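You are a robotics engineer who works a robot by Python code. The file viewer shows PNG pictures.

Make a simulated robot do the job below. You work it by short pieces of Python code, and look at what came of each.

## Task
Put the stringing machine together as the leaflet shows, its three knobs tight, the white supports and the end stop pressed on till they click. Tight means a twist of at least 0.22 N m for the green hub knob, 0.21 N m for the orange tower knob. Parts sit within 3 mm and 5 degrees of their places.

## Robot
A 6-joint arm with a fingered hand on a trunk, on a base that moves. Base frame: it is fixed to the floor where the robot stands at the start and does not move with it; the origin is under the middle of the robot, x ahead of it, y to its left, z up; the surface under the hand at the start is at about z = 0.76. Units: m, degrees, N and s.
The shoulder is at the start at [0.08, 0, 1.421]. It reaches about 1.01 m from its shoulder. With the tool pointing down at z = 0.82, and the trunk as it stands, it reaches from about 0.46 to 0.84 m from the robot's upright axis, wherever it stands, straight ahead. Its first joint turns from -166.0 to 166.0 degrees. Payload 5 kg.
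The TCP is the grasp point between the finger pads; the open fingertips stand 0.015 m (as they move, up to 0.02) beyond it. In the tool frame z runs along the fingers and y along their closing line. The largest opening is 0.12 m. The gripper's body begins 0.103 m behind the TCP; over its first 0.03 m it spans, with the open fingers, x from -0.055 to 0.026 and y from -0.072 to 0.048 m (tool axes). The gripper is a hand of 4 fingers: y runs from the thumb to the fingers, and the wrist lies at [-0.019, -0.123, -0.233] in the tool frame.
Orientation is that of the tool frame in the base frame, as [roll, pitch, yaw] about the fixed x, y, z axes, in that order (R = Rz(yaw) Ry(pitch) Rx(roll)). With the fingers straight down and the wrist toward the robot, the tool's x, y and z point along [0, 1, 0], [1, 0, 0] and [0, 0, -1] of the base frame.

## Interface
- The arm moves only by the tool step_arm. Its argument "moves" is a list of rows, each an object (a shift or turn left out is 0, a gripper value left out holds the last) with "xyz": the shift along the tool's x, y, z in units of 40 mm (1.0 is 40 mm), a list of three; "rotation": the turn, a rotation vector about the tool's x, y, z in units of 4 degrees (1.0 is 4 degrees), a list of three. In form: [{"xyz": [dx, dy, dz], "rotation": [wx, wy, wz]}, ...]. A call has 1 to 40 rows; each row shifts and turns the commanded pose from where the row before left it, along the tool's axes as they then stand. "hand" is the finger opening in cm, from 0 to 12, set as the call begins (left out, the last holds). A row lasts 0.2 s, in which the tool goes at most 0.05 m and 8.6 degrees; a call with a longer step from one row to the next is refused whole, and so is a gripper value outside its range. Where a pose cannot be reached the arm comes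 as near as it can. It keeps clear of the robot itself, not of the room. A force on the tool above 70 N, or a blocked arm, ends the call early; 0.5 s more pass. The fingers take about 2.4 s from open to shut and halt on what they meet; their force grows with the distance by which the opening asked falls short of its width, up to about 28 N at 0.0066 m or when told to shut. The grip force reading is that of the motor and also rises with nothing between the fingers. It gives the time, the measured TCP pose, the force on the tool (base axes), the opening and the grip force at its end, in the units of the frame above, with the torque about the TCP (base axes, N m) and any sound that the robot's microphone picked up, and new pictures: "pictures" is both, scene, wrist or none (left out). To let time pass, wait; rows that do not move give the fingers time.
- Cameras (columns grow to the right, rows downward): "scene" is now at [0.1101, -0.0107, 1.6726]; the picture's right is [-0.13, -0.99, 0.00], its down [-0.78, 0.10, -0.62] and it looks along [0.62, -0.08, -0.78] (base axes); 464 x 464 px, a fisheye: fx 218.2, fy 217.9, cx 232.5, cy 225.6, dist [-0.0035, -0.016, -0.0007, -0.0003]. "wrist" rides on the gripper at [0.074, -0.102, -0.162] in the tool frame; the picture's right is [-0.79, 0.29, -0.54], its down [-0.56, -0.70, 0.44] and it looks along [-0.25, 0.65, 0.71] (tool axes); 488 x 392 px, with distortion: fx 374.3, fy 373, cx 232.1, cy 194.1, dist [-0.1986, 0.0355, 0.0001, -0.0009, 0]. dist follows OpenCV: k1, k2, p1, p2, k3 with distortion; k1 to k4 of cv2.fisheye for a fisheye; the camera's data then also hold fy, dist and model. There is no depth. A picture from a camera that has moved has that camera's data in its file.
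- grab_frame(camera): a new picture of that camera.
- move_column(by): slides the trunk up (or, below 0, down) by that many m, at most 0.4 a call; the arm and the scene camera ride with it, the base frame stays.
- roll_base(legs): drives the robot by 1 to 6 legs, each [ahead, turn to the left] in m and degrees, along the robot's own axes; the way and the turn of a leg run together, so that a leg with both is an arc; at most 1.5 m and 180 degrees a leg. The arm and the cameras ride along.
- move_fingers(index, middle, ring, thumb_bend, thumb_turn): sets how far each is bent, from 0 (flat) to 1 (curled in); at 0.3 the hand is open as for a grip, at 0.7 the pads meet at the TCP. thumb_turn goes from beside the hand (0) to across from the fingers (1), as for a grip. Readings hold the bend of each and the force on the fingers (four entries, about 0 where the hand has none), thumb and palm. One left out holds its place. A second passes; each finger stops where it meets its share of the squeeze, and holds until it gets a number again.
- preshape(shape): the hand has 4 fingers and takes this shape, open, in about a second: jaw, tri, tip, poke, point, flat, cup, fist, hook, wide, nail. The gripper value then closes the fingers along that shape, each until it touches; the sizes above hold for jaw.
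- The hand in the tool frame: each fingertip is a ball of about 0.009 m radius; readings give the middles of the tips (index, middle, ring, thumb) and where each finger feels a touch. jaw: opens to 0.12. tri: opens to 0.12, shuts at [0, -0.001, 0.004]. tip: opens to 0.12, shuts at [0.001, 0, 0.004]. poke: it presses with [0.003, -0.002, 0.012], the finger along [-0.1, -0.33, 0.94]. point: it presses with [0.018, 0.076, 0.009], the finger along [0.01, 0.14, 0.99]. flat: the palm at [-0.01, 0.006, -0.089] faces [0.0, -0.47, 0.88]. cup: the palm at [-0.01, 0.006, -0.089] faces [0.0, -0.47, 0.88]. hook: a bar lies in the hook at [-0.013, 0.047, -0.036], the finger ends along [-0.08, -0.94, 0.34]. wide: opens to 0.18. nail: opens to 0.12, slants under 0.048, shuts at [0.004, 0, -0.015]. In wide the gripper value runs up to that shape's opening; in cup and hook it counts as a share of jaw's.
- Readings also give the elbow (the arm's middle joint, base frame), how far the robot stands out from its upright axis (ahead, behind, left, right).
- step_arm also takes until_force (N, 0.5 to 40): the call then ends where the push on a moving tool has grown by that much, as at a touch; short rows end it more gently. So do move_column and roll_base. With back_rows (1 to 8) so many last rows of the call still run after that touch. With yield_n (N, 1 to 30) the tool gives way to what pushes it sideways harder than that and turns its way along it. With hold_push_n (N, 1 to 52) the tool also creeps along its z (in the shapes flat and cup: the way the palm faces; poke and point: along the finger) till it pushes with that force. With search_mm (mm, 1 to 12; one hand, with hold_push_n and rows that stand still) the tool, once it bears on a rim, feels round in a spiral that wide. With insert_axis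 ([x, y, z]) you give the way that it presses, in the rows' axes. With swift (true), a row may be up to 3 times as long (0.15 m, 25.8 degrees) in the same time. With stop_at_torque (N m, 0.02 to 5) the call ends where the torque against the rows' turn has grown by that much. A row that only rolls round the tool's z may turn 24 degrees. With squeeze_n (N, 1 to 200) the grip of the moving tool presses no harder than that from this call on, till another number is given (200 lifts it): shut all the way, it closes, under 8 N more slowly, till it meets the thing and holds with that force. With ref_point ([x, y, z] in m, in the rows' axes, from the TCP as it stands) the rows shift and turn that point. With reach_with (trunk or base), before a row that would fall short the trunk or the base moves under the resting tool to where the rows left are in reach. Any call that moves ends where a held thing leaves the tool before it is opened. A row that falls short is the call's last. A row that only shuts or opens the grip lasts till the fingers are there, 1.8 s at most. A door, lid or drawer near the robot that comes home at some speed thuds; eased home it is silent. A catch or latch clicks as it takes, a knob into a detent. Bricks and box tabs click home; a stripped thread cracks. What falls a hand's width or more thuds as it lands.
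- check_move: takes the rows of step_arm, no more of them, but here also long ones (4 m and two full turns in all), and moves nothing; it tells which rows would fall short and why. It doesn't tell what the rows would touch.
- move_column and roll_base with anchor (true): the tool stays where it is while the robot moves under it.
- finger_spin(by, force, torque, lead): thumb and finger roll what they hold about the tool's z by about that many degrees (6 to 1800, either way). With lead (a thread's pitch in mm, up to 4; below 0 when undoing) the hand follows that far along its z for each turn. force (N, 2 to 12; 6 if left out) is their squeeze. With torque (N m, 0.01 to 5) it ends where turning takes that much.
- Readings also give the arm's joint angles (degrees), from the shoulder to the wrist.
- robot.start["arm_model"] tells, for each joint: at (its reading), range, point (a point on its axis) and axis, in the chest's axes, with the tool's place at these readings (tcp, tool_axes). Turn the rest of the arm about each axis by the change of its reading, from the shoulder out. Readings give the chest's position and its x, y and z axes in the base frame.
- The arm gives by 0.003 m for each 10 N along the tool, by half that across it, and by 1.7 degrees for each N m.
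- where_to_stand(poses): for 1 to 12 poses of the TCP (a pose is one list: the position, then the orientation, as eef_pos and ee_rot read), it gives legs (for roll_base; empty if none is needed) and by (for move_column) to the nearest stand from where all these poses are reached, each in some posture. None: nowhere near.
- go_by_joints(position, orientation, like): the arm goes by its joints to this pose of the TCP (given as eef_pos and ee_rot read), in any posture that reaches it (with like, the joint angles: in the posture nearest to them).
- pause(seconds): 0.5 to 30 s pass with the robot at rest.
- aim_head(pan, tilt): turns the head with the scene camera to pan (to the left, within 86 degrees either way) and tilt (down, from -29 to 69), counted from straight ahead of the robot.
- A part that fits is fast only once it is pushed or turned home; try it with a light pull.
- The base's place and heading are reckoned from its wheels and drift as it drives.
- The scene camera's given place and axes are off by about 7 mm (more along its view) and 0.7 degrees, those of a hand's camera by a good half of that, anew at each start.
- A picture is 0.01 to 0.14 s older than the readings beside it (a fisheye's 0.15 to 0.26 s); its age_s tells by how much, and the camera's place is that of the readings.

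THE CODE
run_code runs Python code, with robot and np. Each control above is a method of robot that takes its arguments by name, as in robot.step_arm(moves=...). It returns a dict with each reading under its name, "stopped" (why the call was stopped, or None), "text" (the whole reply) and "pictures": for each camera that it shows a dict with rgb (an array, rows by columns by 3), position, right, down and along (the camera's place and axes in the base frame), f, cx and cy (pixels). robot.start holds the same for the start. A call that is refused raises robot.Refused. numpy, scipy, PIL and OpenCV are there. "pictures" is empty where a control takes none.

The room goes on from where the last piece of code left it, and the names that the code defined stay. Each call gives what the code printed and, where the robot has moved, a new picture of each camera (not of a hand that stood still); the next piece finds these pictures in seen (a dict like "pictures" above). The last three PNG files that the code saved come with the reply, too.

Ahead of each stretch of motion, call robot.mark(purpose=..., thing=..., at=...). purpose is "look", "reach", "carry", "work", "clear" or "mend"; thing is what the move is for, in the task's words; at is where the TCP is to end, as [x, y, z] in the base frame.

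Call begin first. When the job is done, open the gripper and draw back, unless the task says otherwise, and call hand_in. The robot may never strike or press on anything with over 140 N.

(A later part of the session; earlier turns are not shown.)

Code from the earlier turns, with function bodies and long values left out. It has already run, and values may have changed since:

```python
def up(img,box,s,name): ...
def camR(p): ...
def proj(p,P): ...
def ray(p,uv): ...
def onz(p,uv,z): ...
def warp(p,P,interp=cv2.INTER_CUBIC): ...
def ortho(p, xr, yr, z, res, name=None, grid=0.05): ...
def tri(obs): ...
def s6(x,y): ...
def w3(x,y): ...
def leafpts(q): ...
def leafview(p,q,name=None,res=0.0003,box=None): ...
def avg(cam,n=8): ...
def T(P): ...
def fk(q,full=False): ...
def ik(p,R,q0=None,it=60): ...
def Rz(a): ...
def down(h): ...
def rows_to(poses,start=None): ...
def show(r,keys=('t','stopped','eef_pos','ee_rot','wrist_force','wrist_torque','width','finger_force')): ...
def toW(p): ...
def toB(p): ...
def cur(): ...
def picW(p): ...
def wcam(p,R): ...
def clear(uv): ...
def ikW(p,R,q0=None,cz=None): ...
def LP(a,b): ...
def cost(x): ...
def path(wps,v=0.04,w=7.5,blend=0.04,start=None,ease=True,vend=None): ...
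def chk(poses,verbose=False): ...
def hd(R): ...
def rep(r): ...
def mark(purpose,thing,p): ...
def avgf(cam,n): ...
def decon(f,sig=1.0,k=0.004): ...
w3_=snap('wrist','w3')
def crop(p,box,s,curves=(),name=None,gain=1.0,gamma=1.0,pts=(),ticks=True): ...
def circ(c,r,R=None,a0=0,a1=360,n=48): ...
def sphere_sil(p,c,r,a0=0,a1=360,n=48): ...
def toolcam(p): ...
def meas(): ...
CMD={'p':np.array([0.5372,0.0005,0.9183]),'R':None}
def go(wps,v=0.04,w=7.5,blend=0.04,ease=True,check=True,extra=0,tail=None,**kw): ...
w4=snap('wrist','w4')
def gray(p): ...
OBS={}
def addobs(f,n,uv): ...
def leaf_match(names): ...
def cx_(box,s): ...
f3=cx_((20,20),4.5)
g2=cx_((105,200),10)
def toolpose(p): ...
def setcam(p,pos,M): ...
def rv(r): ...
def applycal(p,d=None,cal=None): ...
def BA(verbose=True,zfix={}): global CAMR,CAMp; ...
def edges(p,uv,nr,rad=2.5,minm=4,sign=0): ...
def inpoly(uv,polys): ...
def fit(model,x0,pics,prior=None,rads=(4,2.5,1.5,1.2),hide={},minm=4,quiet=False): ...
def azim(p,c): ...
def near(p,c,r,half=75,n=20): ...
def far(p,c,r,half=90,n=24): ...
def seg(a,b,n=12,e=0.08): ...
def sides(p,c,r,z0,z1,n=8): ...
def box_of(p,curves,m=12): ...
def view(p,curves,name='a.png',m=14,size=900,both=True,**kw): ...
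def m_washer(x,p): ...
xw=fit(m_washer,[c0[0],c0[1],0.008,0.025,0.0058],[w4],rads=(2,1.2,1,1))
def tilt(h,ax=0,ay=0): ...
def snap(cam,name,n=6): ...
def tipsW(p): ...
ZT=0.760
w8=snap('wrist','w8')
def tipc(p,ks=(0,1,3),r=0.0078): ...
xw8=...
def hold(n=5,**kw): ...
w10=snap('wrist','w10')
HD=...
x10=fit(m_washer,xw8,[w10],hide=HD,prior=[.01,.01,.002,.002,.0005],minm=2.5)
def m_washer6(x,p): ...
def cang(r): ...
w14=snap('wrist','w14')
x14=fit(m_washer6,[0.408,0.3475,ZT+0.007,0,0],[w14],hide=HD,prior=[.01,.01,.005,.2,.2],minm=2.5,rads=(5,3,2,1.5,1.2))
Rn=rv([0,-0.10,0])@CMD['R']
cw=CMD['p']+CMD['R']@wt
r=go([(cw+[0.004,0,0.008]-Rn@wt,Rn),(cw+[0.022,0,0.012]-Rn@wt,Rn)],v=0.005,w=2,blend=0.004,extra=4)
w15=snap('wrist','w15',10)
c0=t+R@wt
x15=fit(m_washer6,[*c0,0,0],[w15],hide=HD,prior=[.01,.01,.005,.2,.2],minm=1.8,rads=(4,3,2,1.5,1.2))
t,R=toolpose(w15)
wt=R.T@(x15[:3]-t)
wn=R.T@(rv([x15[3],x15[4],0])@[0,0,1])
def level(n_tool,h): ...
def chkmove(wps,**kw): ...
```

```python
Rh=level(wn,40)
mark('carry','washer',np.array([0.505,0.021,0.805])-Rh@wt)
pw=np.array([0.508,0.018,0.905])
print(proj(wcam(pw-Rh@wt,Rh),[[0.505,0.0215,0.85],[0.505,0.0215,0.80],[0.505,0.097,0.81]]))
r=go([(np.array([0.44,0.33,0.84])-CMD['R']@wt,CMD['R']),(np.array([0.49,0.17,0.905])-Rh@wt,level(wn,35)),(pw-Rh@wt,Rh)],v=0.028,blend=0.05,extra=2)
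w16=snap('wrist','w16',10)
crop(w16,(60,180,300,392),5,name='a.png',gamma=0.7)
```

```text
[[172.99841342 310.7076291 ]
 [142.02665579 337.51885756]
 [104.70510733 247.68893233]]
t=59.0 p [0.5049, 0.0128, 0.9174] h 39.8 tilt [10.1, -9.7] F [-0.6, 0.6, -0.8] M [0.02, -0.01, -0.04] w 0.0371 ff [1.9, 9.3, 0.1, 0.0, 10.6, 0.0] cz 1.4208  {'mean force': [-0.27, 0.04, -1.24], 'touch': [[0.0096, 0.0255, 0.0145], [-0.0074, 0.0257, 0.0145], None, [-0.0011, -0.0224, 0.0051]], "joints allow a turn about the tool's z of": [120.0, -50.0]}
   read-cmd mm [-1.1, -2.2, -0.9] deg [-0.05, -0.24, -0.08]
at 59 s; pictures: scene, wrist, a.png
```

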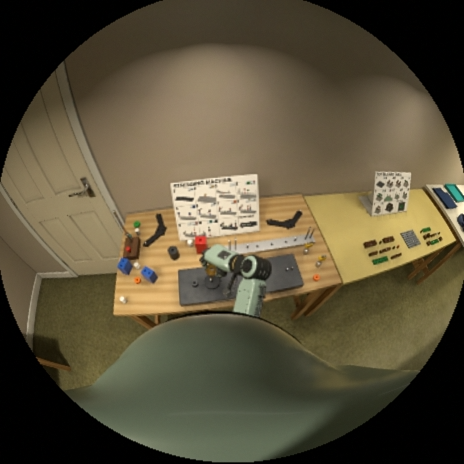

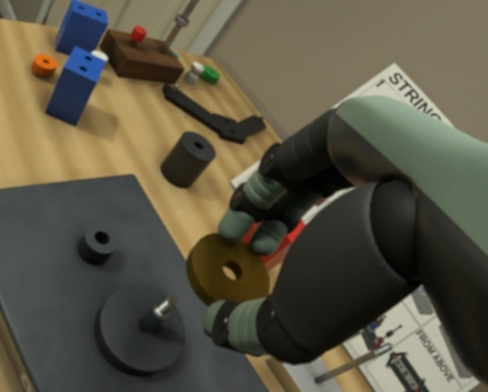

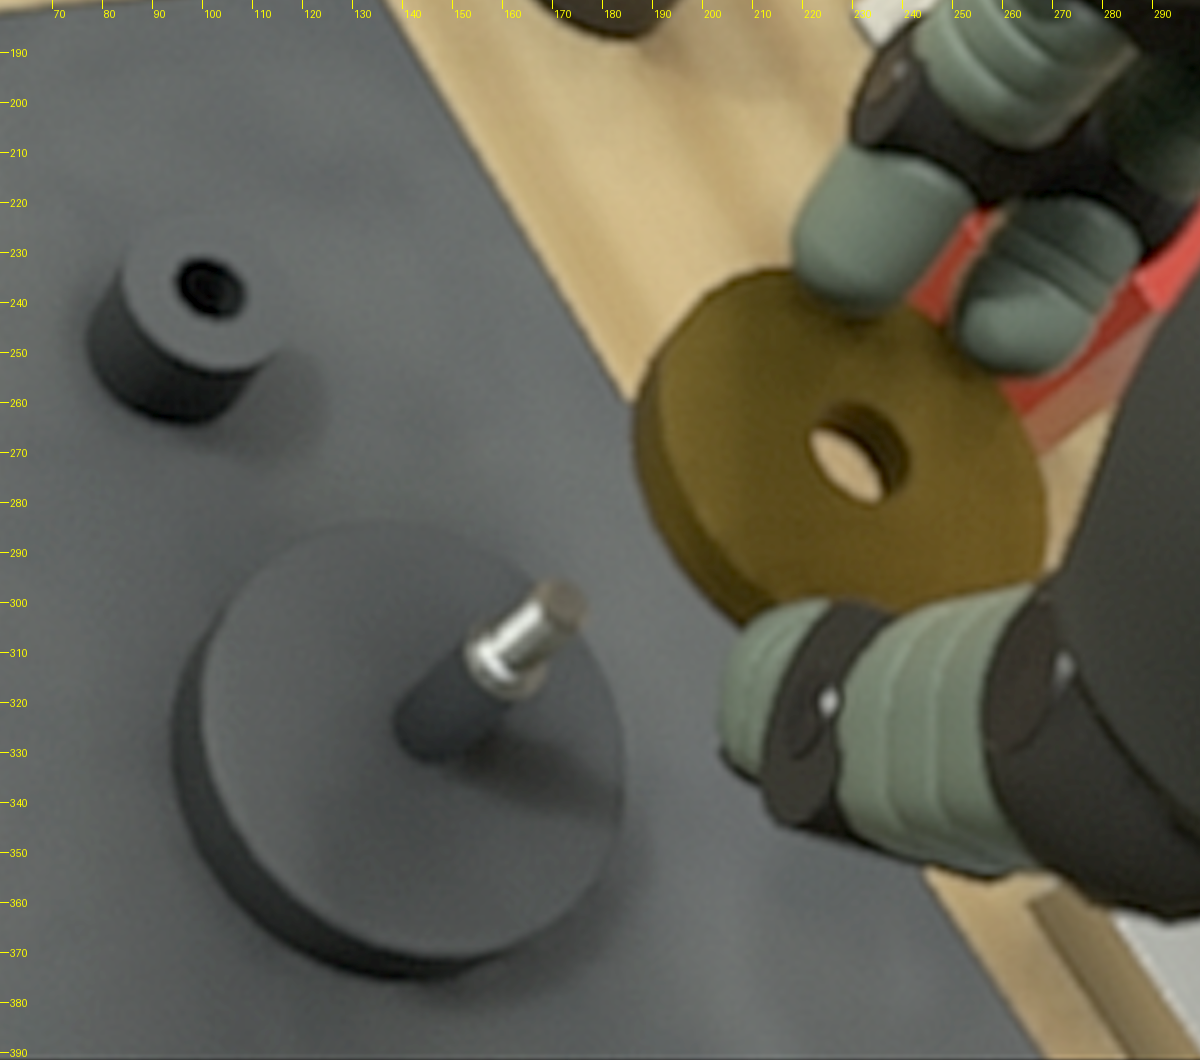

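```python
f16=cx_((60,180),5)
addobs('boss','w16',f16(211,289));addobs('hubtop','w16',f16(560,602))
crop(w16,(20,0,290,200),5,name='a.png',gamma=0.8)
crop(w16,(290,280,488,392),5,name='b.png',gamma=0.8)
crop(w15,(90,20,400,190),4.5,name='c.png',gamma=0.8)
```

```text
at 59 s; pictures: a.png, b.png, c.png
```

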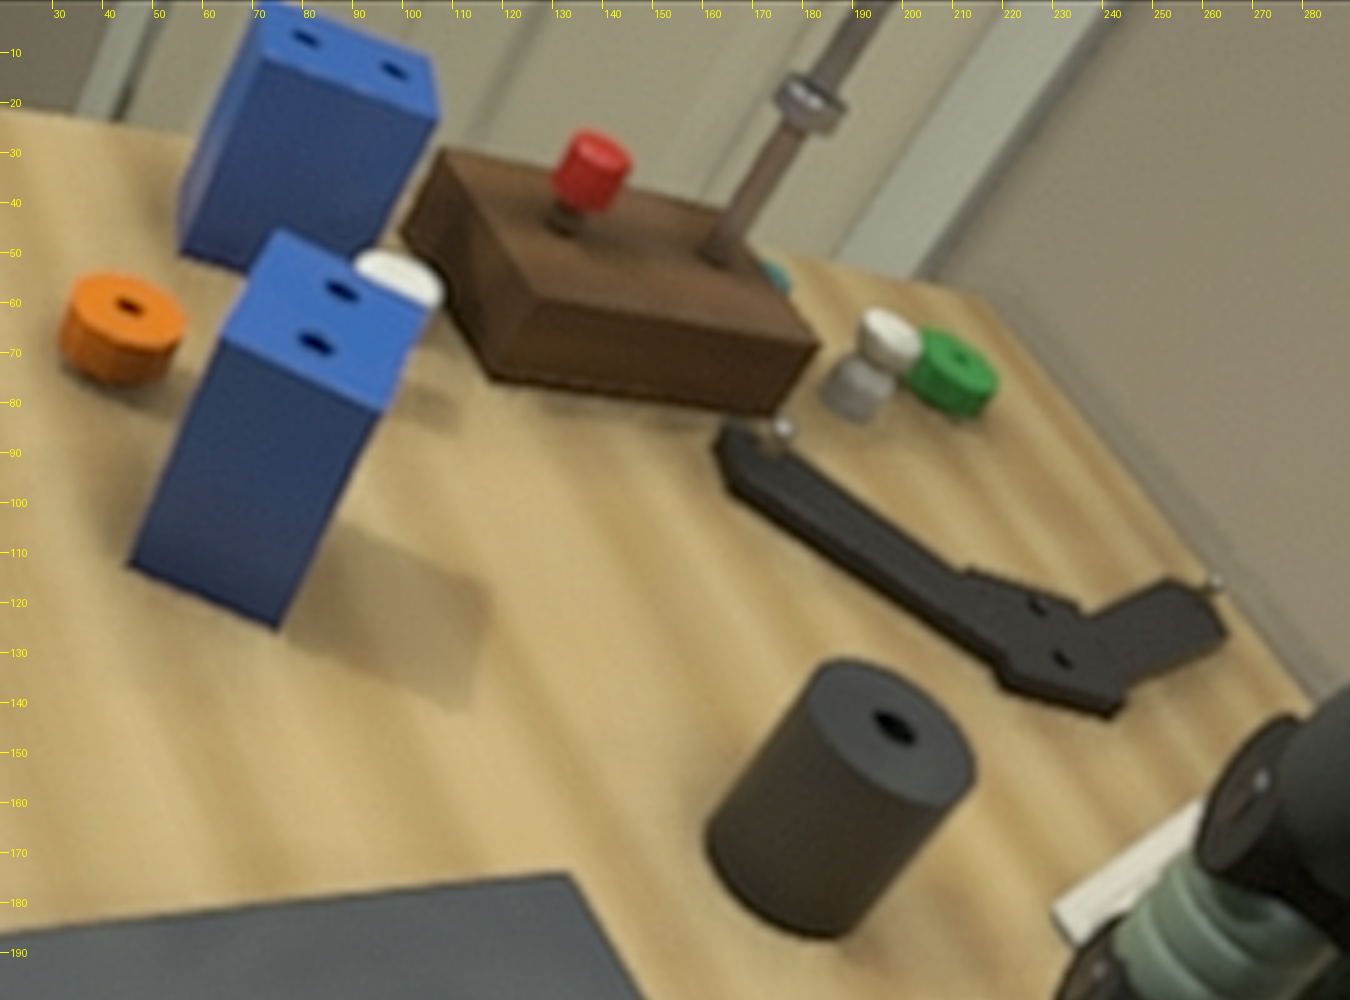

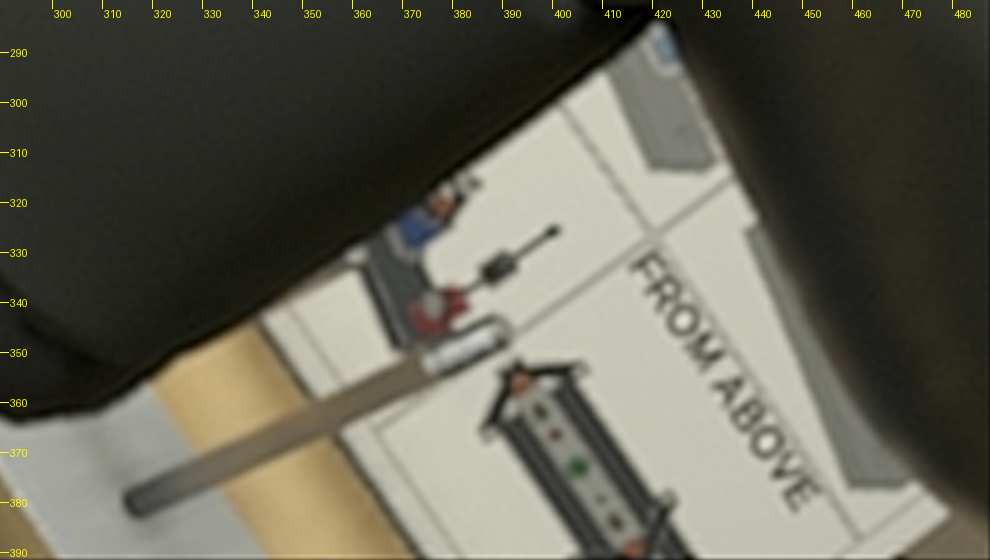

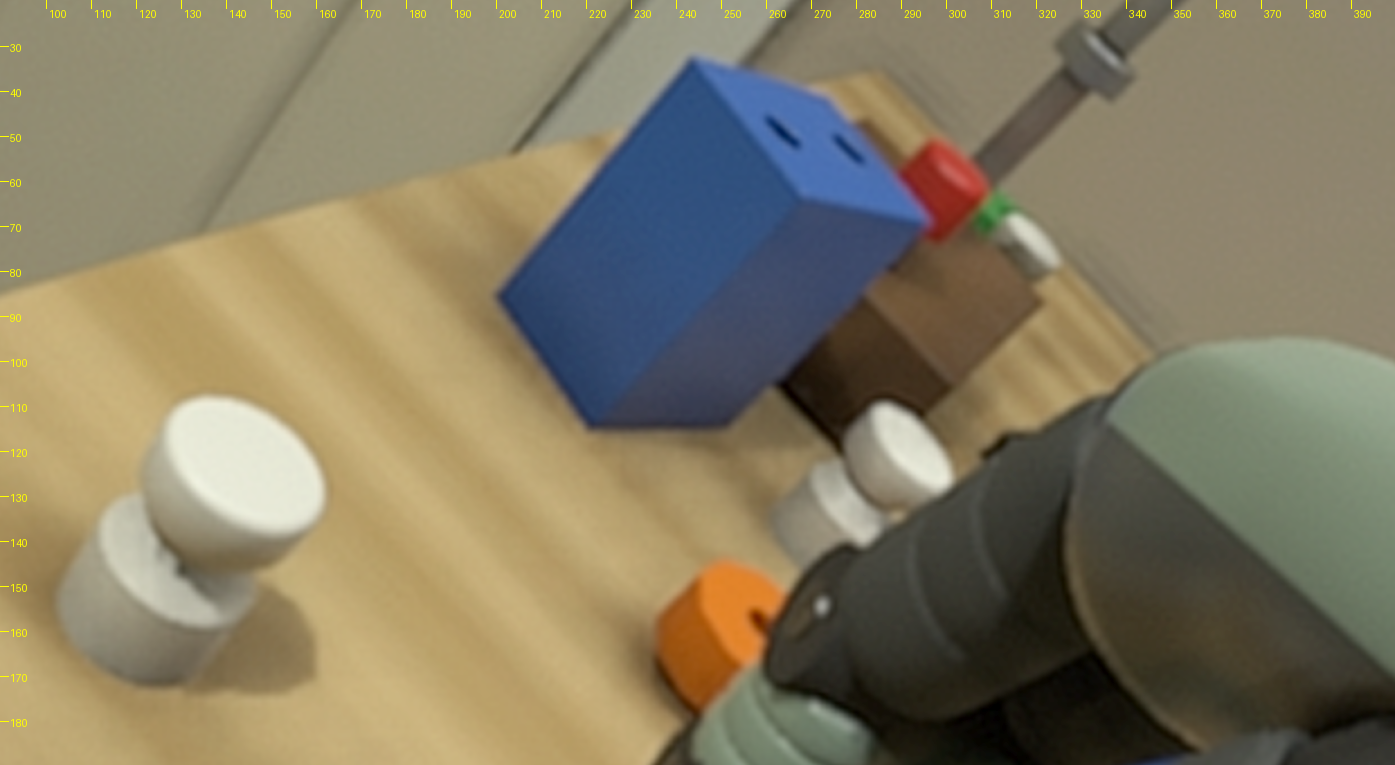

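```python
fa=cx_((20,0),5);fb=cx_((290,280),5);fc=cx_((90,20),4.5);f5=cx_((20,40),6)
for k,a in dict(wthole=(895,728),orange1=(129,306),towA1=(305,38),towA2=(395,72),towB1=(342,291),towB2=(316,344),plateFL=(570,872),white4=(890,330),green=(960,358),leafBL=(1053,912),towAnr=(262,55),towAfr=(440,118),towAnrb=(178,254),V1a=(1037,606),V1b=(1062,659),holdNR=(533,297),holdFR=(820,343),redpin=(599,148)).items(): addobs(k,'w16',fa(*a))
for k,a in dict(towA1=(783,131),towA2=(849,149),white1=(243,466),white2=(905,448),towAnr=(800,196),towAfr=(934,220),towAnrb=(587,431),holdNR=(950,388),holdFR=(1045,301)).items(): addobs(k,'w15',fc(*a))
addobs('white1','w5',f5(927,419));addobs('leafBL','w3',f3(456,237))
for k,a in dict(towA1=(161,654),towA2=(179,609),towB1=(399,705),towB2=(441,730),white4=(320,301),green=(318,238)).items(): addobs(k,'s4',g2(*a))
OBS.pop('tableFL',None)
BA(zfix={'towAnrb':(ZT,0.0007),'redNRb':(ZT,0.0007)})
```

```text
wrist dp [ 3.8 -3.4 -1.5] +- [0.8 0.9 0.8] dr [0.36 0.15 0.34] +- [0.15 0.11 0.12] scene [ 1.2 -2.2  0.8] [-0.24  0.12  0.13] tips [[0.3, -0.6], [-1.0, -1.1], [0.3, 0.8], [-0.0, -0.5]]
s4 [ 0. -0.  0.] [-0.01  0.    0.01] rms 0.16 []
w1 [-0.5  0.5 -0. ] [ 0.06  0.04 -0.04] rms 0.09 []
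w15 [-0.2 -0.3 -0.4] [ 0.    0.05 -0.05] rms 0.14 []
w16 [ 0.1 -0.6 -0. ] [-0.07  0.01  0.03] rms 0.18 []
w2 [ 0.3 -0.4 -0.1] [-0.02 -0.02 -0.05] rms 0.03 []
w3 [0.2 0.5 0. ] [-0.01 -0.08  0.04] rms 0.11 []
w4 [-0.1  0.1 -0. ] [ 0.01 -0.    0.03] rms 0.14 []
w5 [0.3 0.2 0.4] [ 0.02  0.01 -0.02] rms 0.11 []
redhole [0.698  0.0595 0.8493] [1.  0.7 1.1]
redFR [0.7176 0.0323 0.8487] [1.  0.7 1.1]
redNR [0.6744 0.0353 0.849 ] [0.9 0.7 1.1]
redNRb [0.675  0.0361 0.7601] [0.9 0.7 0.6]
redFL [0.7228 0.0841 0.8466] [1.  0.7 1.1]
barFL [ 0.6975 -0.0494  0.7789] [1.1 0.8 1.4]
pinLo [ 0.6706 -0.0729  0.8583] [0.9 0.7 1.1]
pinLob [ 0.6702 -0.0726  0.7809] [1.  0.8 1.4]
wthole [0.6829 0.2013 0.8118] [1.3 0.8 1.1]
lockL [ 0.675  -0.21    0.7797] [1.3 0.8 4.1]
postL [ 0.6741 -0.1597  0.8013] [1.2 0.8 3.6]
boss [0.4987 0.0987 0.8185] [0.9 0.8 1.6]
hubtop [0.5013 0.0236 0.8564] [0.9 0.6 1.4]
washer [0.4729 0.3511 0.7605] [2.7 1.1 6.2]
orange1 [0.5514 0.3835 0.7785] [1.1 0.8 1.1]
white1 [0.4492 0.446  0.7938] [1.  0.8 1. ]
white2 [0.6277 0.3904 0.793 ] [1.5 0.8 1.1]
white3 [0.727  0.1176 0.8012] [5.7 1.2 5.5]
plateFL [0.5803 0.1752 0.7964] [1.4 1.1 1.8]
lockR [ 0.6812 -0.3609  0.7788] [2.5 3.1 2.8]
barC [ 0.6776 -0.2838  0.7809] [2.4 2.7 2.8]
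postR [ 0.6802 -0.4053  0.8061] [2.4 3.3 2.6]
towA1 [0.6051 0.4532 0.8298] [1.3 0.9 0.8]
towA2 [0.6314 0.4455 0.8295] [1.3 0.9 0.9]
towB1 [0.5711 0.3252 0.8298] [1.7 2.2 1.7]
towB2 [0.5573 0.304  0.8286] [1.7 2.2 1.7]
white4 [0.8365 0.4124 0.7972] [3.6 3.  2.5]
green [0.8951 0.4268 0.7834] [4.2 3.2 2.7]
towAnr [0.5874 0.4386 0.8286] [1.3 0.9 0.8]
towAfr [0.6373 0.4223 0.8303] [1.3 0.9 0.9]
towAnrb [0.5874 0.4388 0.7601] [1.2 0.9 0.6]
holdNR [0.6757 0.3947 0.7938] [1.4 1.  1. ]
holdFR [0.7932 0.3972 0.7956] [1.7 1.2 1.2]
at 59 s; pictures: none, as the robot has not moved
```

```python
def m_hub(x,p):
    cx,cy,zd,rd,zp,zt,rt,rs,bx,by,zb,rb,rh=x
    return [circ([cx,cy,zd],rd),near(p,[cx,cy,zp],rd,55),circ([cx,cy,zt],rt,n=16),near(p,[cx,cy,zd],rs,70,8),circ([bx,by,zb],rb,n=30),circ([bx,by,zb],rh,n=16),near(p,[bx,by,zp],rb,55,12)]
xh=fit(m_hub,[0.5013,0.0236,0.810,0.036,0.7964,0.8564,0.0037,0.006,0.4987,0.0987,0.8185,0.014,0.006],[w3_,w16],rads=(3,2,1.5,1.2),minm=2)
view(w16,m_hub(xh,w16),size=700,gamma=0.7)
HD['w16']=[[(198,392),(199,312),(212,296),(262,293),(272,260),(400,392)],[(216,200),(216,236),(230,245),(245,245),(250,256),(272,258),(300,230),(300,200)]]
t,R=toolpose(w16);c0=t+R@wt
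x16=fit(m_washer6,[*c0,0,0],[w16],hide=HD,prior=[.01,.01,.005,.2,.2],minm=1.8,rads=(4,3,2,1.5,1.2))
print('in tool',R.T@(x16[:3]-t),np.degrees(x16[3:]))
view(w16,m_washer6(x16,w16),'b.png',size=600,gamma=0.8,m=10)
```

```text
fit [0.501, 0.0236, 0.8133, 0.0337, 0.7993, 0.8576, 0.0031, 0.0055, 0.4987, 0.0988, 0.818, 0.0141, 0.0059] sd(e-3) [0.08, 0.04, 0.18, 0.05, 0.17, 0.21, 0.05, 0.11, 0.08, 0.06, 0.18, 0.05, 0.05] n 279 med px 0.16
fit [0.5102, 0.0151, 0.9007, -0.0338, -0.0965] sd(e-3) [0.55, 0.19, 0.51, 8.55, 6.22] n 60 med px 0.14
in tool [-0.00207679  0.00105336  0.01728007] [-1.93684416 -5.53047382]
at 59 s; pictures: a.png, b.png
```

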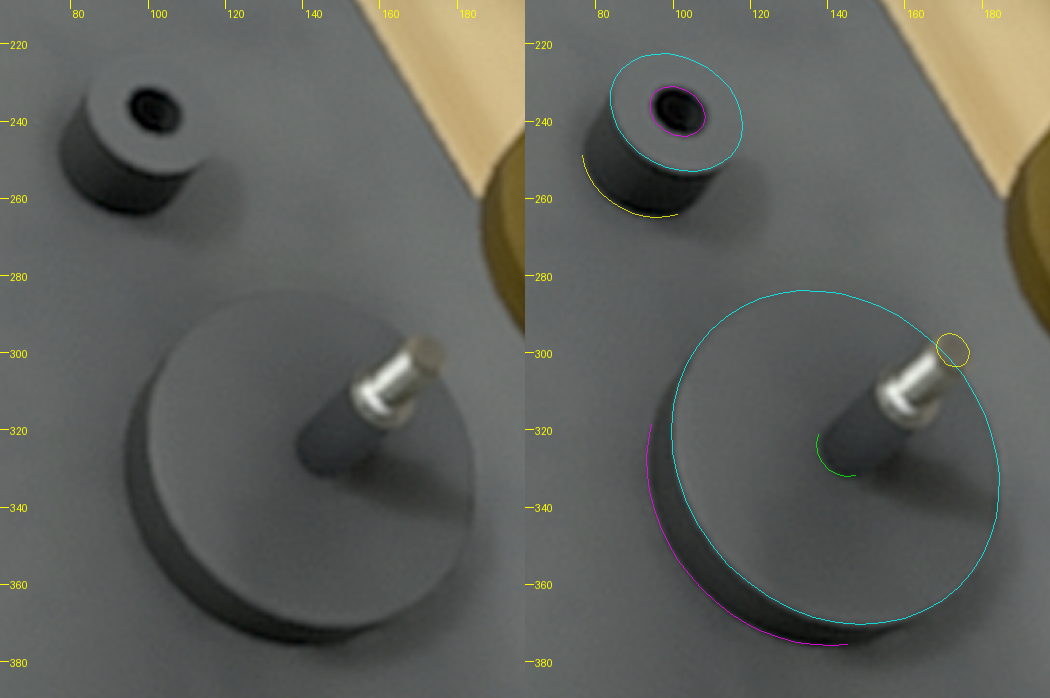

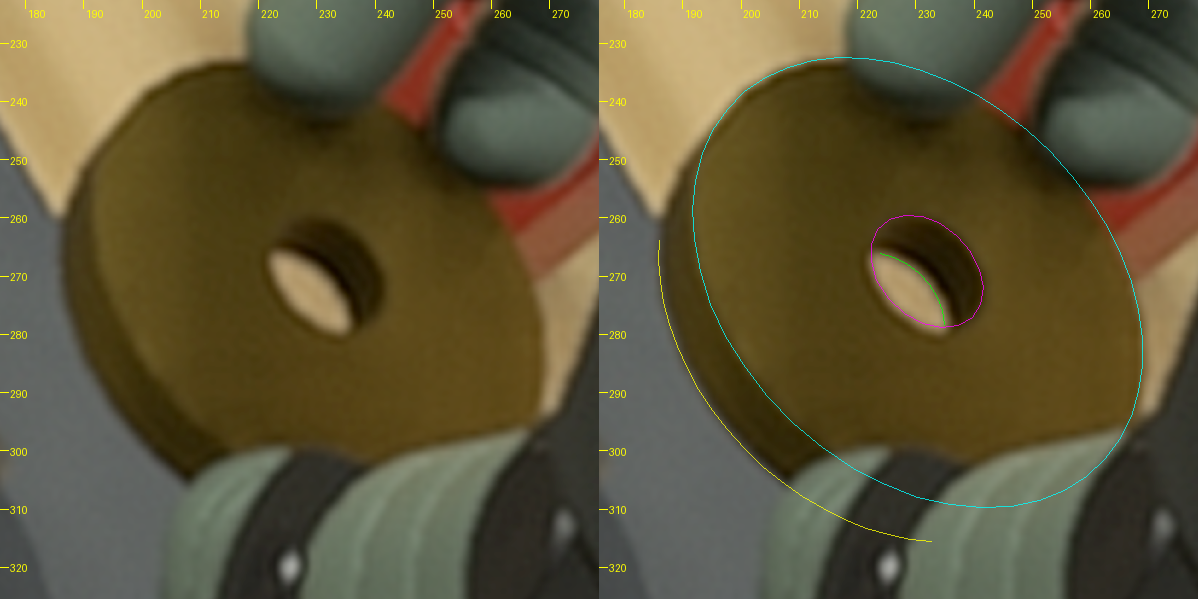

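```python
ZT=0.7598
a=fit(m_washer,xw8,[w8],hide={'w8':[[(205,392),(208,310),(222,290),(250,292),(262,320),(400,392)]]},prior=[.01,.01,.002,.002,.0005],minm=2.5)
b=fit(m_washer,x10,[w10],hide=HD,prior=[.01,.01,.002,.002,.0005],minm=2.5)
c4=fit(m_washer,xw,[w4],prior=[.01,.01,.002,.002,.0005],minm=2.5)
RW=np.mean([a[3],b[3],c4[3]]);TW=np.mean([a[2],b[2]])
def m_washer6(x,p):
    R=rv([x[3],x[4],0]);c_=np.array(x[:3]);a=azim(p,c_)
    top=c_+R@[0,0,TW]
    return [circ(top,RW,R,n=90),circ(top,0.0064,R,n=30),circ(c_,RW,R,a-80,a+30,40),circ(c_,0.0064,R,a+130,a+230,10)]
x16=fit(m_washer6,x16,[w16],hide=HD,prior=[.01,.01,.005,.2,.2],minm=1.8,rads=(2,1.5,1.2))
print('in tool',R.T@(x16[:3]-t),np.degrees(x16[3:]))
Rr=rv([x16[3],x16[4],0])
for tc_ in [[0.0096, 0.0255, 0.0145], [-0.0074, 0.0257, 0.0145],[-0.0011, -0.0224, 0.0051]]:
    q=Rr.T@(t+R@tc_-x16[:3]);print('contact r,z',np.hypot(*q[:2]),q[2])
view(w16,m_washer6(x16,w16),'b.png',size=600,gamma=0.8,m=10)
```

```text
fit [0.4695, 0.3488, 0.0077, 0.0257, 0.0065] sd(e-3) [0.1, 0.05, 0.19, 0.07, 0.08] n 81 med px 0.10
fit [0.4708, 0.35, 0.0077, 0.0258, 0.0064] sd(e-3) [0.09, 0.05, 0.14, 0.07, 0.06] n 65 med px 0.09
fit [0.4703, 0.3502, 0.0069, 0.0259, 0.0063] sd(e-3) [0.09, 0.06, 0.26, 0.06, 0.07] n 95 med px 0.08
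fit [0.5109, 0.0152, 0.9002, -0.0377, -0.0876] sd(e-3) [0.41, 0.15, 0.38, 6.12, 4.61] n 110 med px 0.11
in tool [-0.00247159  0.00146069  0.01795331] [-2.16163204 -5.01936208]
contact r,z 0.025427235564067893 0.00943359025640108
contact r,z 0.02381015044245526 0.007538922659619629
contact r,z 0.02592648472827438 0.008014919708424008
at 59 s; pictures: b.png
```

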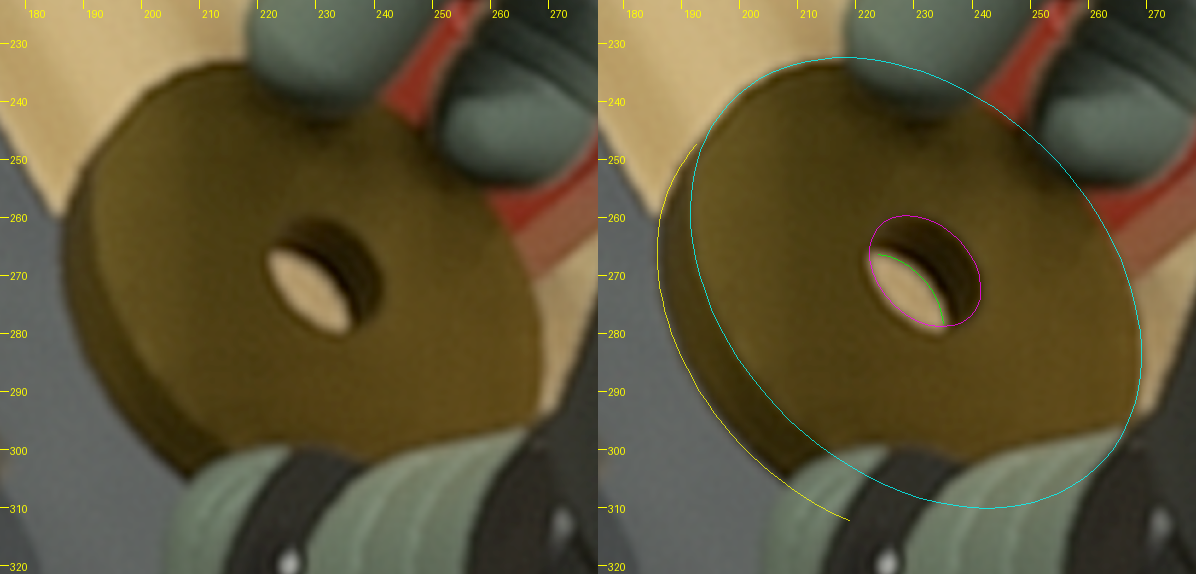

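```python
HUB=np.array([xh[0],xh[1]])
wt=np.array([-0.0019,0.0008,0.0168]);wn=R.T@(rv([x16[3],x16[4],0])@[0,0,1])
def sync(p):
    """set the commanded-pose estimate to the pose of this picture (with its adjustment)"""
    t,R=toolpose(p);d=p.get('d',np.zeros(6));CMD['p']=t+d[:3];CMD['R']=rv(d[3:])@R
sync(w16)
Rh=level(wn,40)
r=go([(np.r_[HUB,0.875]-Rh@wt,Rh),(np.r_[HUB,0.861]-Rh@wt,Rh)],v=0.012,w=3,blend=0.005)
w17=snap('wrist','w17',10);HD['w17']=HD['w16']
t,R=toolpose(w17);c0=t+R@wt
x17=fit(m_washer6,[*c0,0,0],[w17],hide=HD,prior=[.01,.01,.005,.2,.2],minm=1.8,rads=(3,2,1.5,1.2))
print('in tool',R.T@(x17[:3]-t),np.degrees(x17[3:]))
crop(w17,(100,190,300,392),5,m_washer6(x17,w17)+m_hub(xh,w17),name='a.png',gamma=0.7)
```

```text
t=60.5 p [0.4988, 0.0234, 0.8769] h 39.4 tilt [12.4, -4.3] F [-0.5, 0.4, -2.4] M [-0.02, -0.01, -0.01] w 0.0369 ff [2.2, 9.5, 0.1, 0.1, 11.0, 0.1] cz 1.4208  {'touch': [[0.0086, 0.0267, 0.0151], [-0.0065, 0.026, 0.014], None, [-0.0006, -0.023, 0.0047]], "joints allow a turn about the tool's z of": [130.0, -50.0]}
   read-cmd mm [0.9, 2.5, -0.5] deg [0.1, 0.14, 0.09]
fit [0.5016, 0.0265, 0.8599, 0.0039, 0.0089] sd(e-3) [0.43, 0.19, 0.45, 6.61, 4.71] n 111 med px 0.09
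in tool [-0.00126065  0.00135136  0.01736988] [0.22265458 0.51272442]
at 61 s; pictures: scene, wrist, a.png
```

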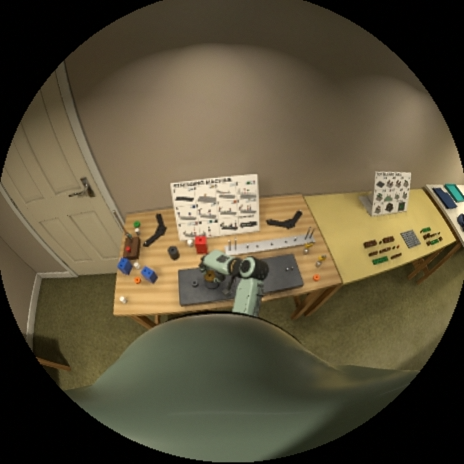

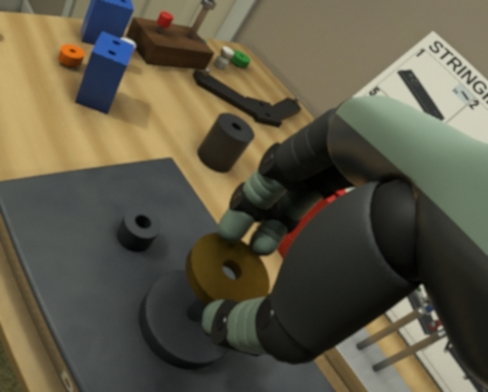

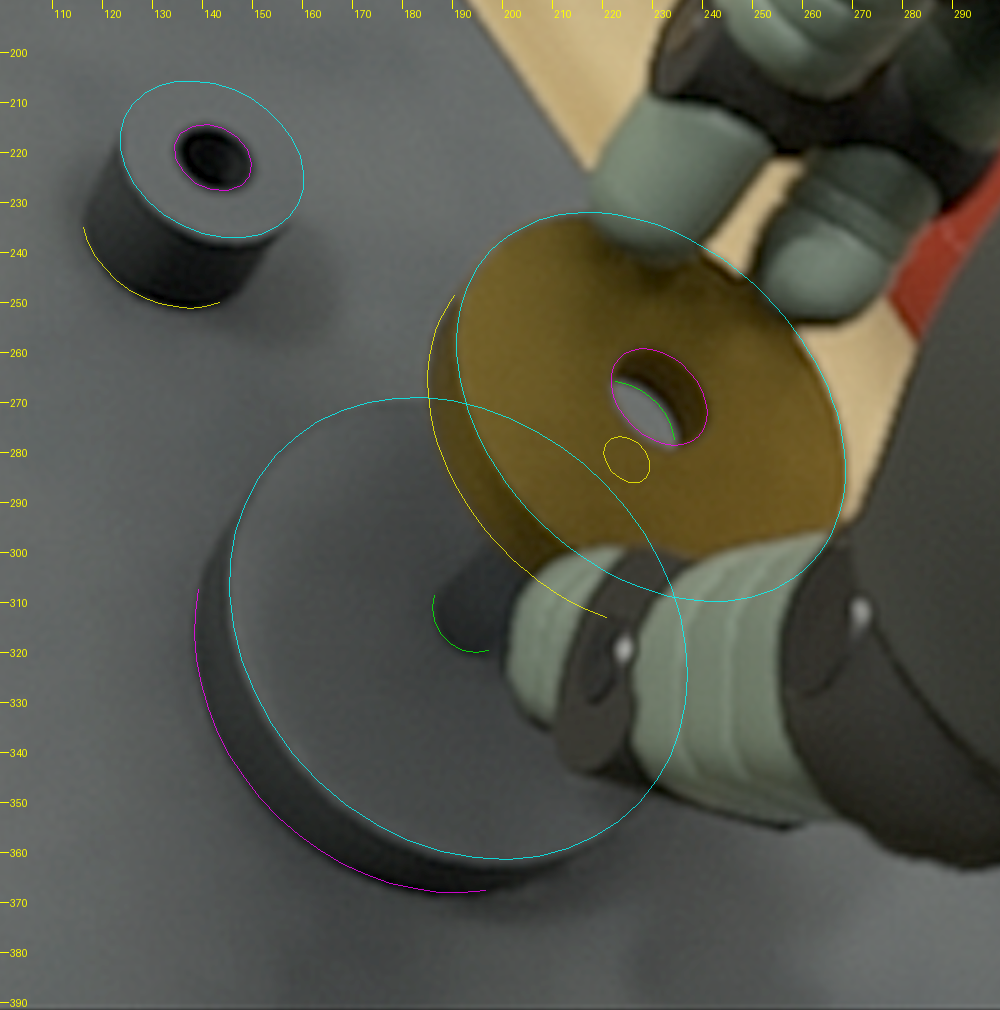

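```python
def locate(p,model,hide=None,rads=(3,2,1.5,1.2),minm=2,z=0.0005):
    """shift (dx,dy,dz) of a known static model as seen in this picture"""
    return fit(lambda x,q:[c_+x for c_ in model(q)],[0,0,0],[p],prior=[.003,.003,z],hide={p['name']:hide or []},rads=rads,minm=minm)
d=locate(w17,lambda q:m_hub(xh,q),hide=[[(180,230),(183,275),(200,302),(197,335),(212,350),(300,370),(300,200)]])
wc=(x17[:3]+(t+R@wt))/2
corr=np.r_[HUB+d[:2]-wc[:2],0];print(corr)
r=go([(CMD['p']+corr+[0,0,-0.001],None)],v=0.002,ease=False)
r=go([(CMD['p']+[0,0,-0.044],None)],v=0.004,ease=False,until_force=2.0)
w18=snap('wrist','w18',6)
crop(w18,(130,190,310,380),5,name='a.png',gamma=0.7)
t,R=toolpose(w18);print(t+R@wt)
```

```text
fit [-0.0006, -0.0007, 0.0006] sd(e-3) [0.13, 0.1, 0.22] n 101 med px 0.12
[-0.00119347 -0.00304141  0.        ]
t=61.3 p [0.497, 0.0196, 0.876] h 39.4 tilt [12.4, -4.3] F [-0.2, -0.2, -0.4] M [0.0, 0.0, 0.02] w 0.0369 ff [2.3, 9.4, 0.0, 0.0, 11.0, 0.0] cz 1.4208  {'touch': [[0.0095, 0.0259, 0.0154], [-0.0073, 0.026, 0.0138], None, [-0.0014, -0.0219, 0.0057]], "joints allow a turn about the tool's z of": [130.0, -50.0]}
   read-cmd mm [0.1, 0.9, -0.3] deg [0.07, 0.1, 0.06]
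t=63.2 p [0.4979, 0.0201, 0.8562] h 39.4 tilt [12.4, -4.3] F [0.0, 1.0, -0.5] M [0.02, 0.03, -0.01] w 0.0376 ff [5.0, 6.7, 0.1, 0.0, 10.8, 0.1] cz 1.4208 STOP:stopped in row 7: the force on the tool changed by as much as was asked; the commanded pose now lies on the row's line, as far along as the tool got {'touch': [[0.0085, 0.0269, 0.0137], [-0.0069, 0.0272, 0.0148], None, [-0.0011, -0.021, 0.005]], "joints allow a turn about the tool's z of": [130.0, -60.0], 'stopped in row 7': "the force on the tool changed by as much as was asked; the commanded pose now lies on the row's line, as far along as the tool got"}
[0.50096435 0.02266751 0.83951961]
at 63 s; pictures: scene, wrist, a.png
```

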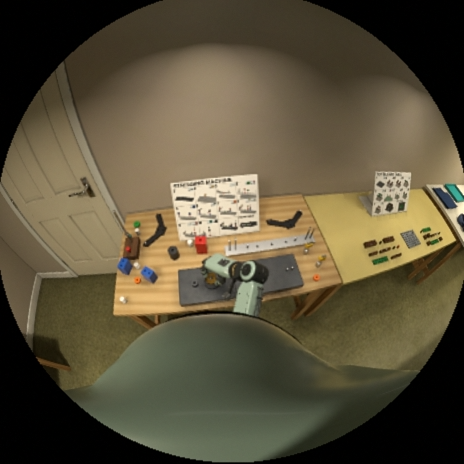

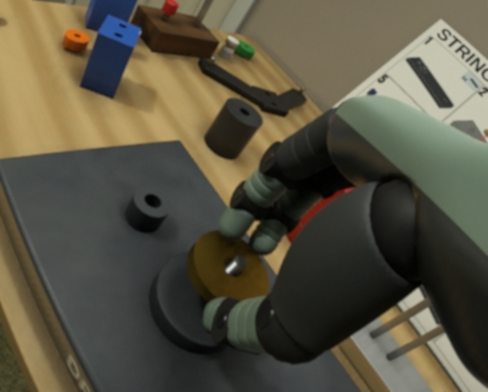

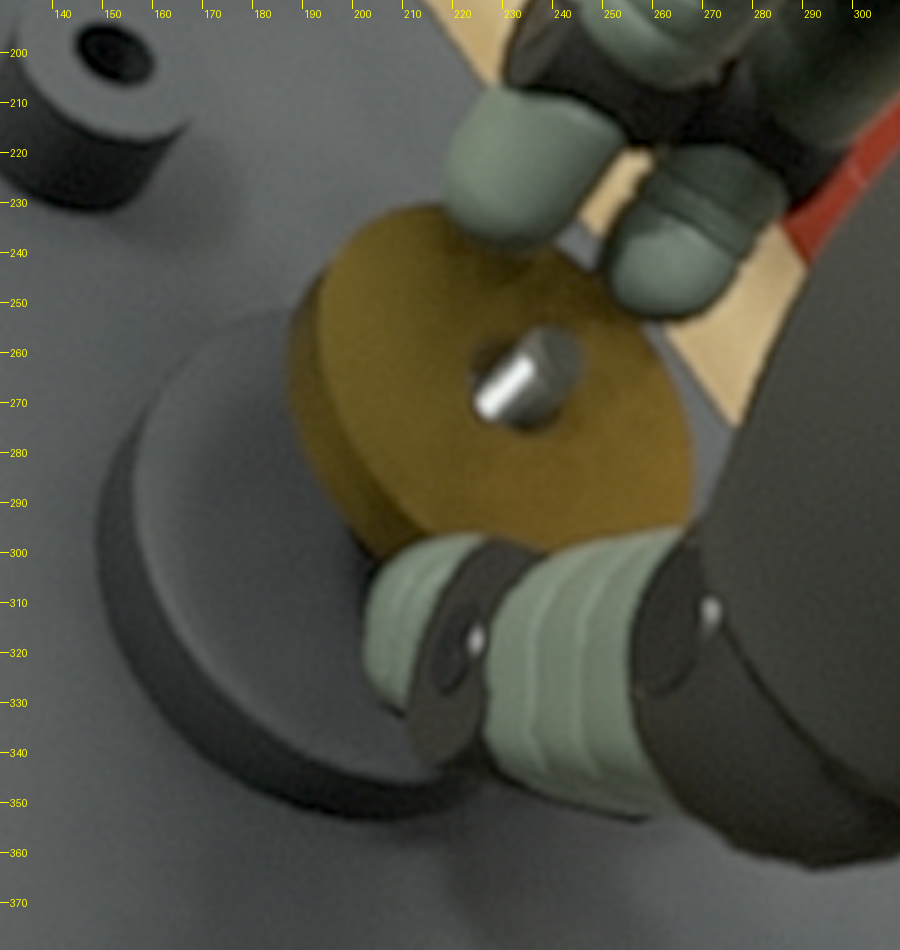

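```python
HD['w18']=[[(198,392),(199,310),(212,293),(262,291),(272,260),(400,392)],[(216,200),(216,234),(230,243),(245,243),(250,256),(272,258),(300,230),(300,200)],[(222,266),(238,252),(249,258),(245,272),(232,279)]]
x18=fit(m_washer6,[*(t+R@wt),0,0],[w18],hide=HD,prior=[.003,.003,.002,.2,.2],minm=1.8,rads=(3,2,1.5,1.2))
d=locate(w18,lambda q:m_hub(xh,q),hide=[[(184,230),(184,275),(200,302),(197,335),(212,350),(300,370),(300,200)]])
print(HUB+d[:2]-x18[:2],np.degrees(x18[3:]))
corr=np.clip(HUB+d[:2]-x18[:2],-0.001,0.001)
r=go([(CMD['p']+np.r_[corr,-0.002],None),(CMD['p']+np.r_[corr,-0.028],None)],v=0.003,ease=False,blend=0.0005,until_force=4)
w19=snap('wrist','w19',4)
crop(w19,(130,190,310,380),5,name='a.png',gamma=0.7)
t,R=toolpose(w19);print(t+R@wt)
```

```text
fit [0.4985, 0.0225, 0.8446, -0.0195, 0.0329] sd(e-3) [0.74, 0.36, 0.8, 8.42, 7.12] n 74 med px 0.15
fit [0.0003, -0.0006, 0.0004] sd(e-3) [0.14, 0.12, 0.22] n 80 med px 0.13
[0.00279842 0.00048485] [-1.11525295  1.88751622]
t=65.7 p [0.4983, 0.0203, 0.8347] h 39.4 tilt [12.3, -4.3] F [-1.3, -0.9, 0.1] M [-0.03, 0.08, -0.02] w 0.0368 ff [4.0, 7.0, 0.0, 0.0, 12.2, 0.0] cz 1.4208 STOP:stopped in row 10: the force on the tool changed by as much as was asked; the commanded pose now lies on the row's line, as far along as the tool got {'touch': [[0.0084, 0.0274, 0.0153], [-0.0071, 0.0264, 0.0149], None, [-0.0014, -0.0233, 0.006]], "joints allow a turn about the tool's z of": [140.0, -60.0], 'stopped in row 10': "the force on the tool changed by as much as was asked; the commanded pose now lies on the row's line, as far along as the tool got"}
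[0.50108436 0.02280933 0.81833314]
at 66 s; pictures: scene, wrist, a.png
```

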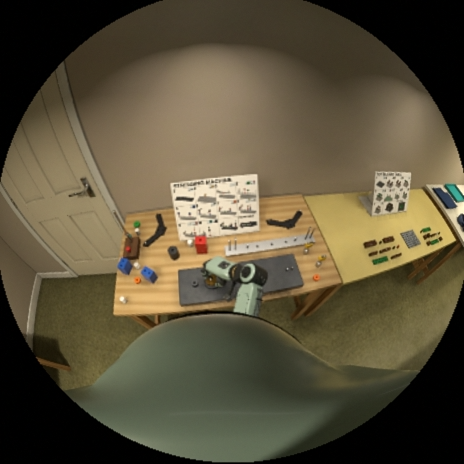

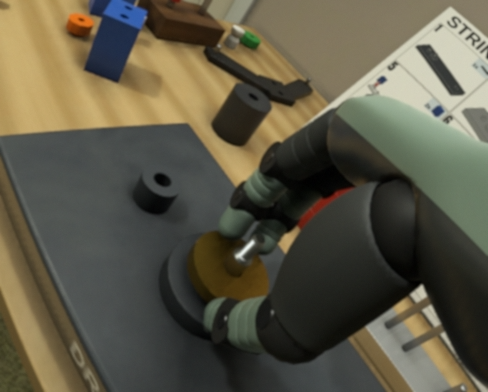

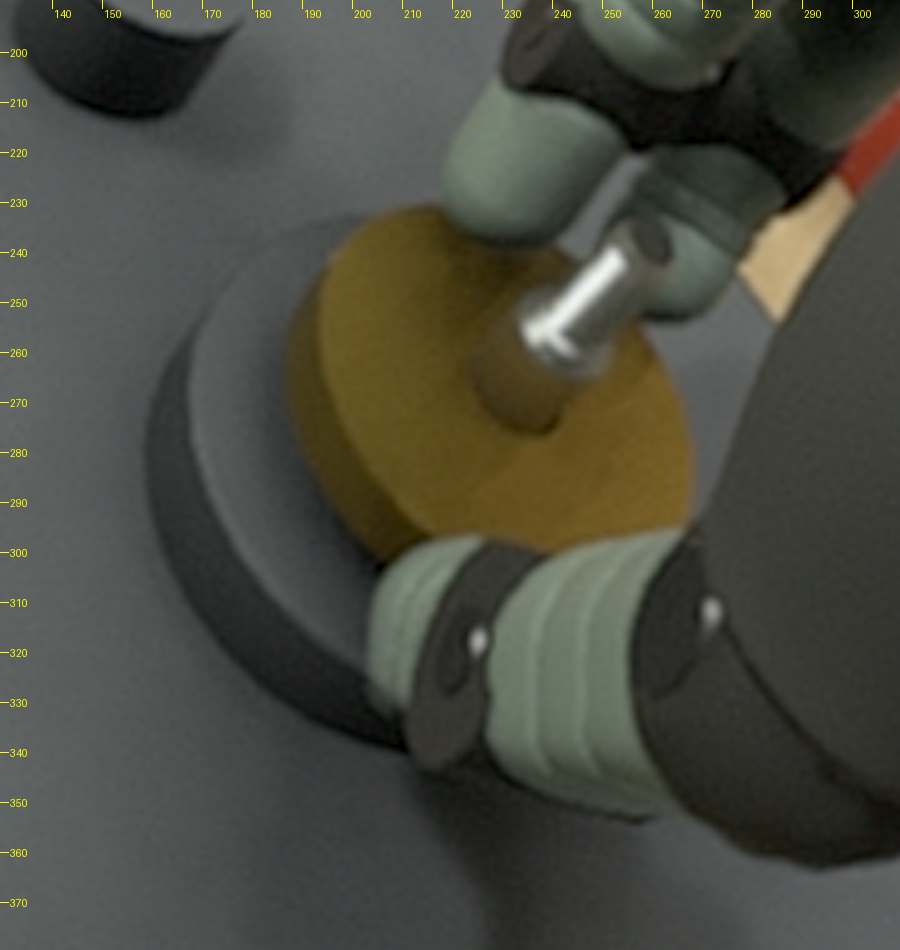

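```python
mark('clear','washer',CMD['p']+[0,0,0.07])
hold(2,hand=6.0)
go([(CMD['p']+[0,0,0.05],None),([0.52,-0.01,0.91],down(20))],v=0.03,blend=0.02,hand=7.4)
w20=snap('wrist','w20',6)
pB=np.array([0.672,-0.284,0.87])
mark('reach','turntable bar',[0.678,-0.284,0.777])
go([([0.6,-0.2,0.91],down(8)),(pB,down(1.65))],blend=0.06)
w21=snap('wrist','w21',8);s21=snap('scene','s21',6)
def m_wash_hub(x,p): return [circ([x[0],x[1],x[2]],RW),near(p,[x[0],x[1],x[2]-TW],RW,50)]
xs=fit(m_wash_hub,[*HUB,0.821],[w20],prior=[.002,.002,.01])
view(w20,m_wash_hub(xs,w20)+m_hub(xh,w20),size=650,gamma=0.7)
crop(w21,(0,0,488,392),3,name='b.png')
```

```text
t=66.8 p [0.4987, 0.0205, 0.8347] h 39.4 tilt [12.4, -4.3] F [0.4, 0.0, -0.3] M [0.01, -0.0, -0.01] w 0.0604 ff [0.1, 0.0, 0.0, 0.0, 0.0, 0.0] cz 1.4208  {'mean force': [-0.46, -0.27, -0.1], "joints allow a turn about the tool's z of": [140.0, -60.0]}
t=68.5 p [0.5203, -0.0093, 0.9105] h 19.7 tilt [0.2, -0.2] F [-0.0, 0.2, 0.3] M [-0.0, 0.01, 0.01] w 0.0718 ff [0.1, 0.0, 0.0, 0.0, 0.1, 0.0] cz 1.4208  {"joints allow a turn about the tool's z of": [100.0, -60.0]}
   read-cmd mm [0.3, 0.7, 0.5] deg [0.2, -0.25, -0.27]
t=71.2 p [0.6714, -0.2844, 0.8693] h 1.6 tilt [0.3, 0.3] F [0.3, 0.8, -0.5] M [0.0, 0.0, 0.01] w 0.0718 ff [0.0, 0.0, 0.0, 0.0, 0.0, 0.0] cz 1.4208  {"joints allow a turn about the tool's z of": [130.0, -50.0]}
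   read-cmd mm [-0.6, -0.4, -0.7] deg [0.29, 0.31, -0.02]
fit [0.4989, 0.0238, 0.8261] sd(e-3) [0.13, 0.04, 0.3] n 63 med px 0.13
at 71 s; pictures: scene, wrist, a.png, b.png
```

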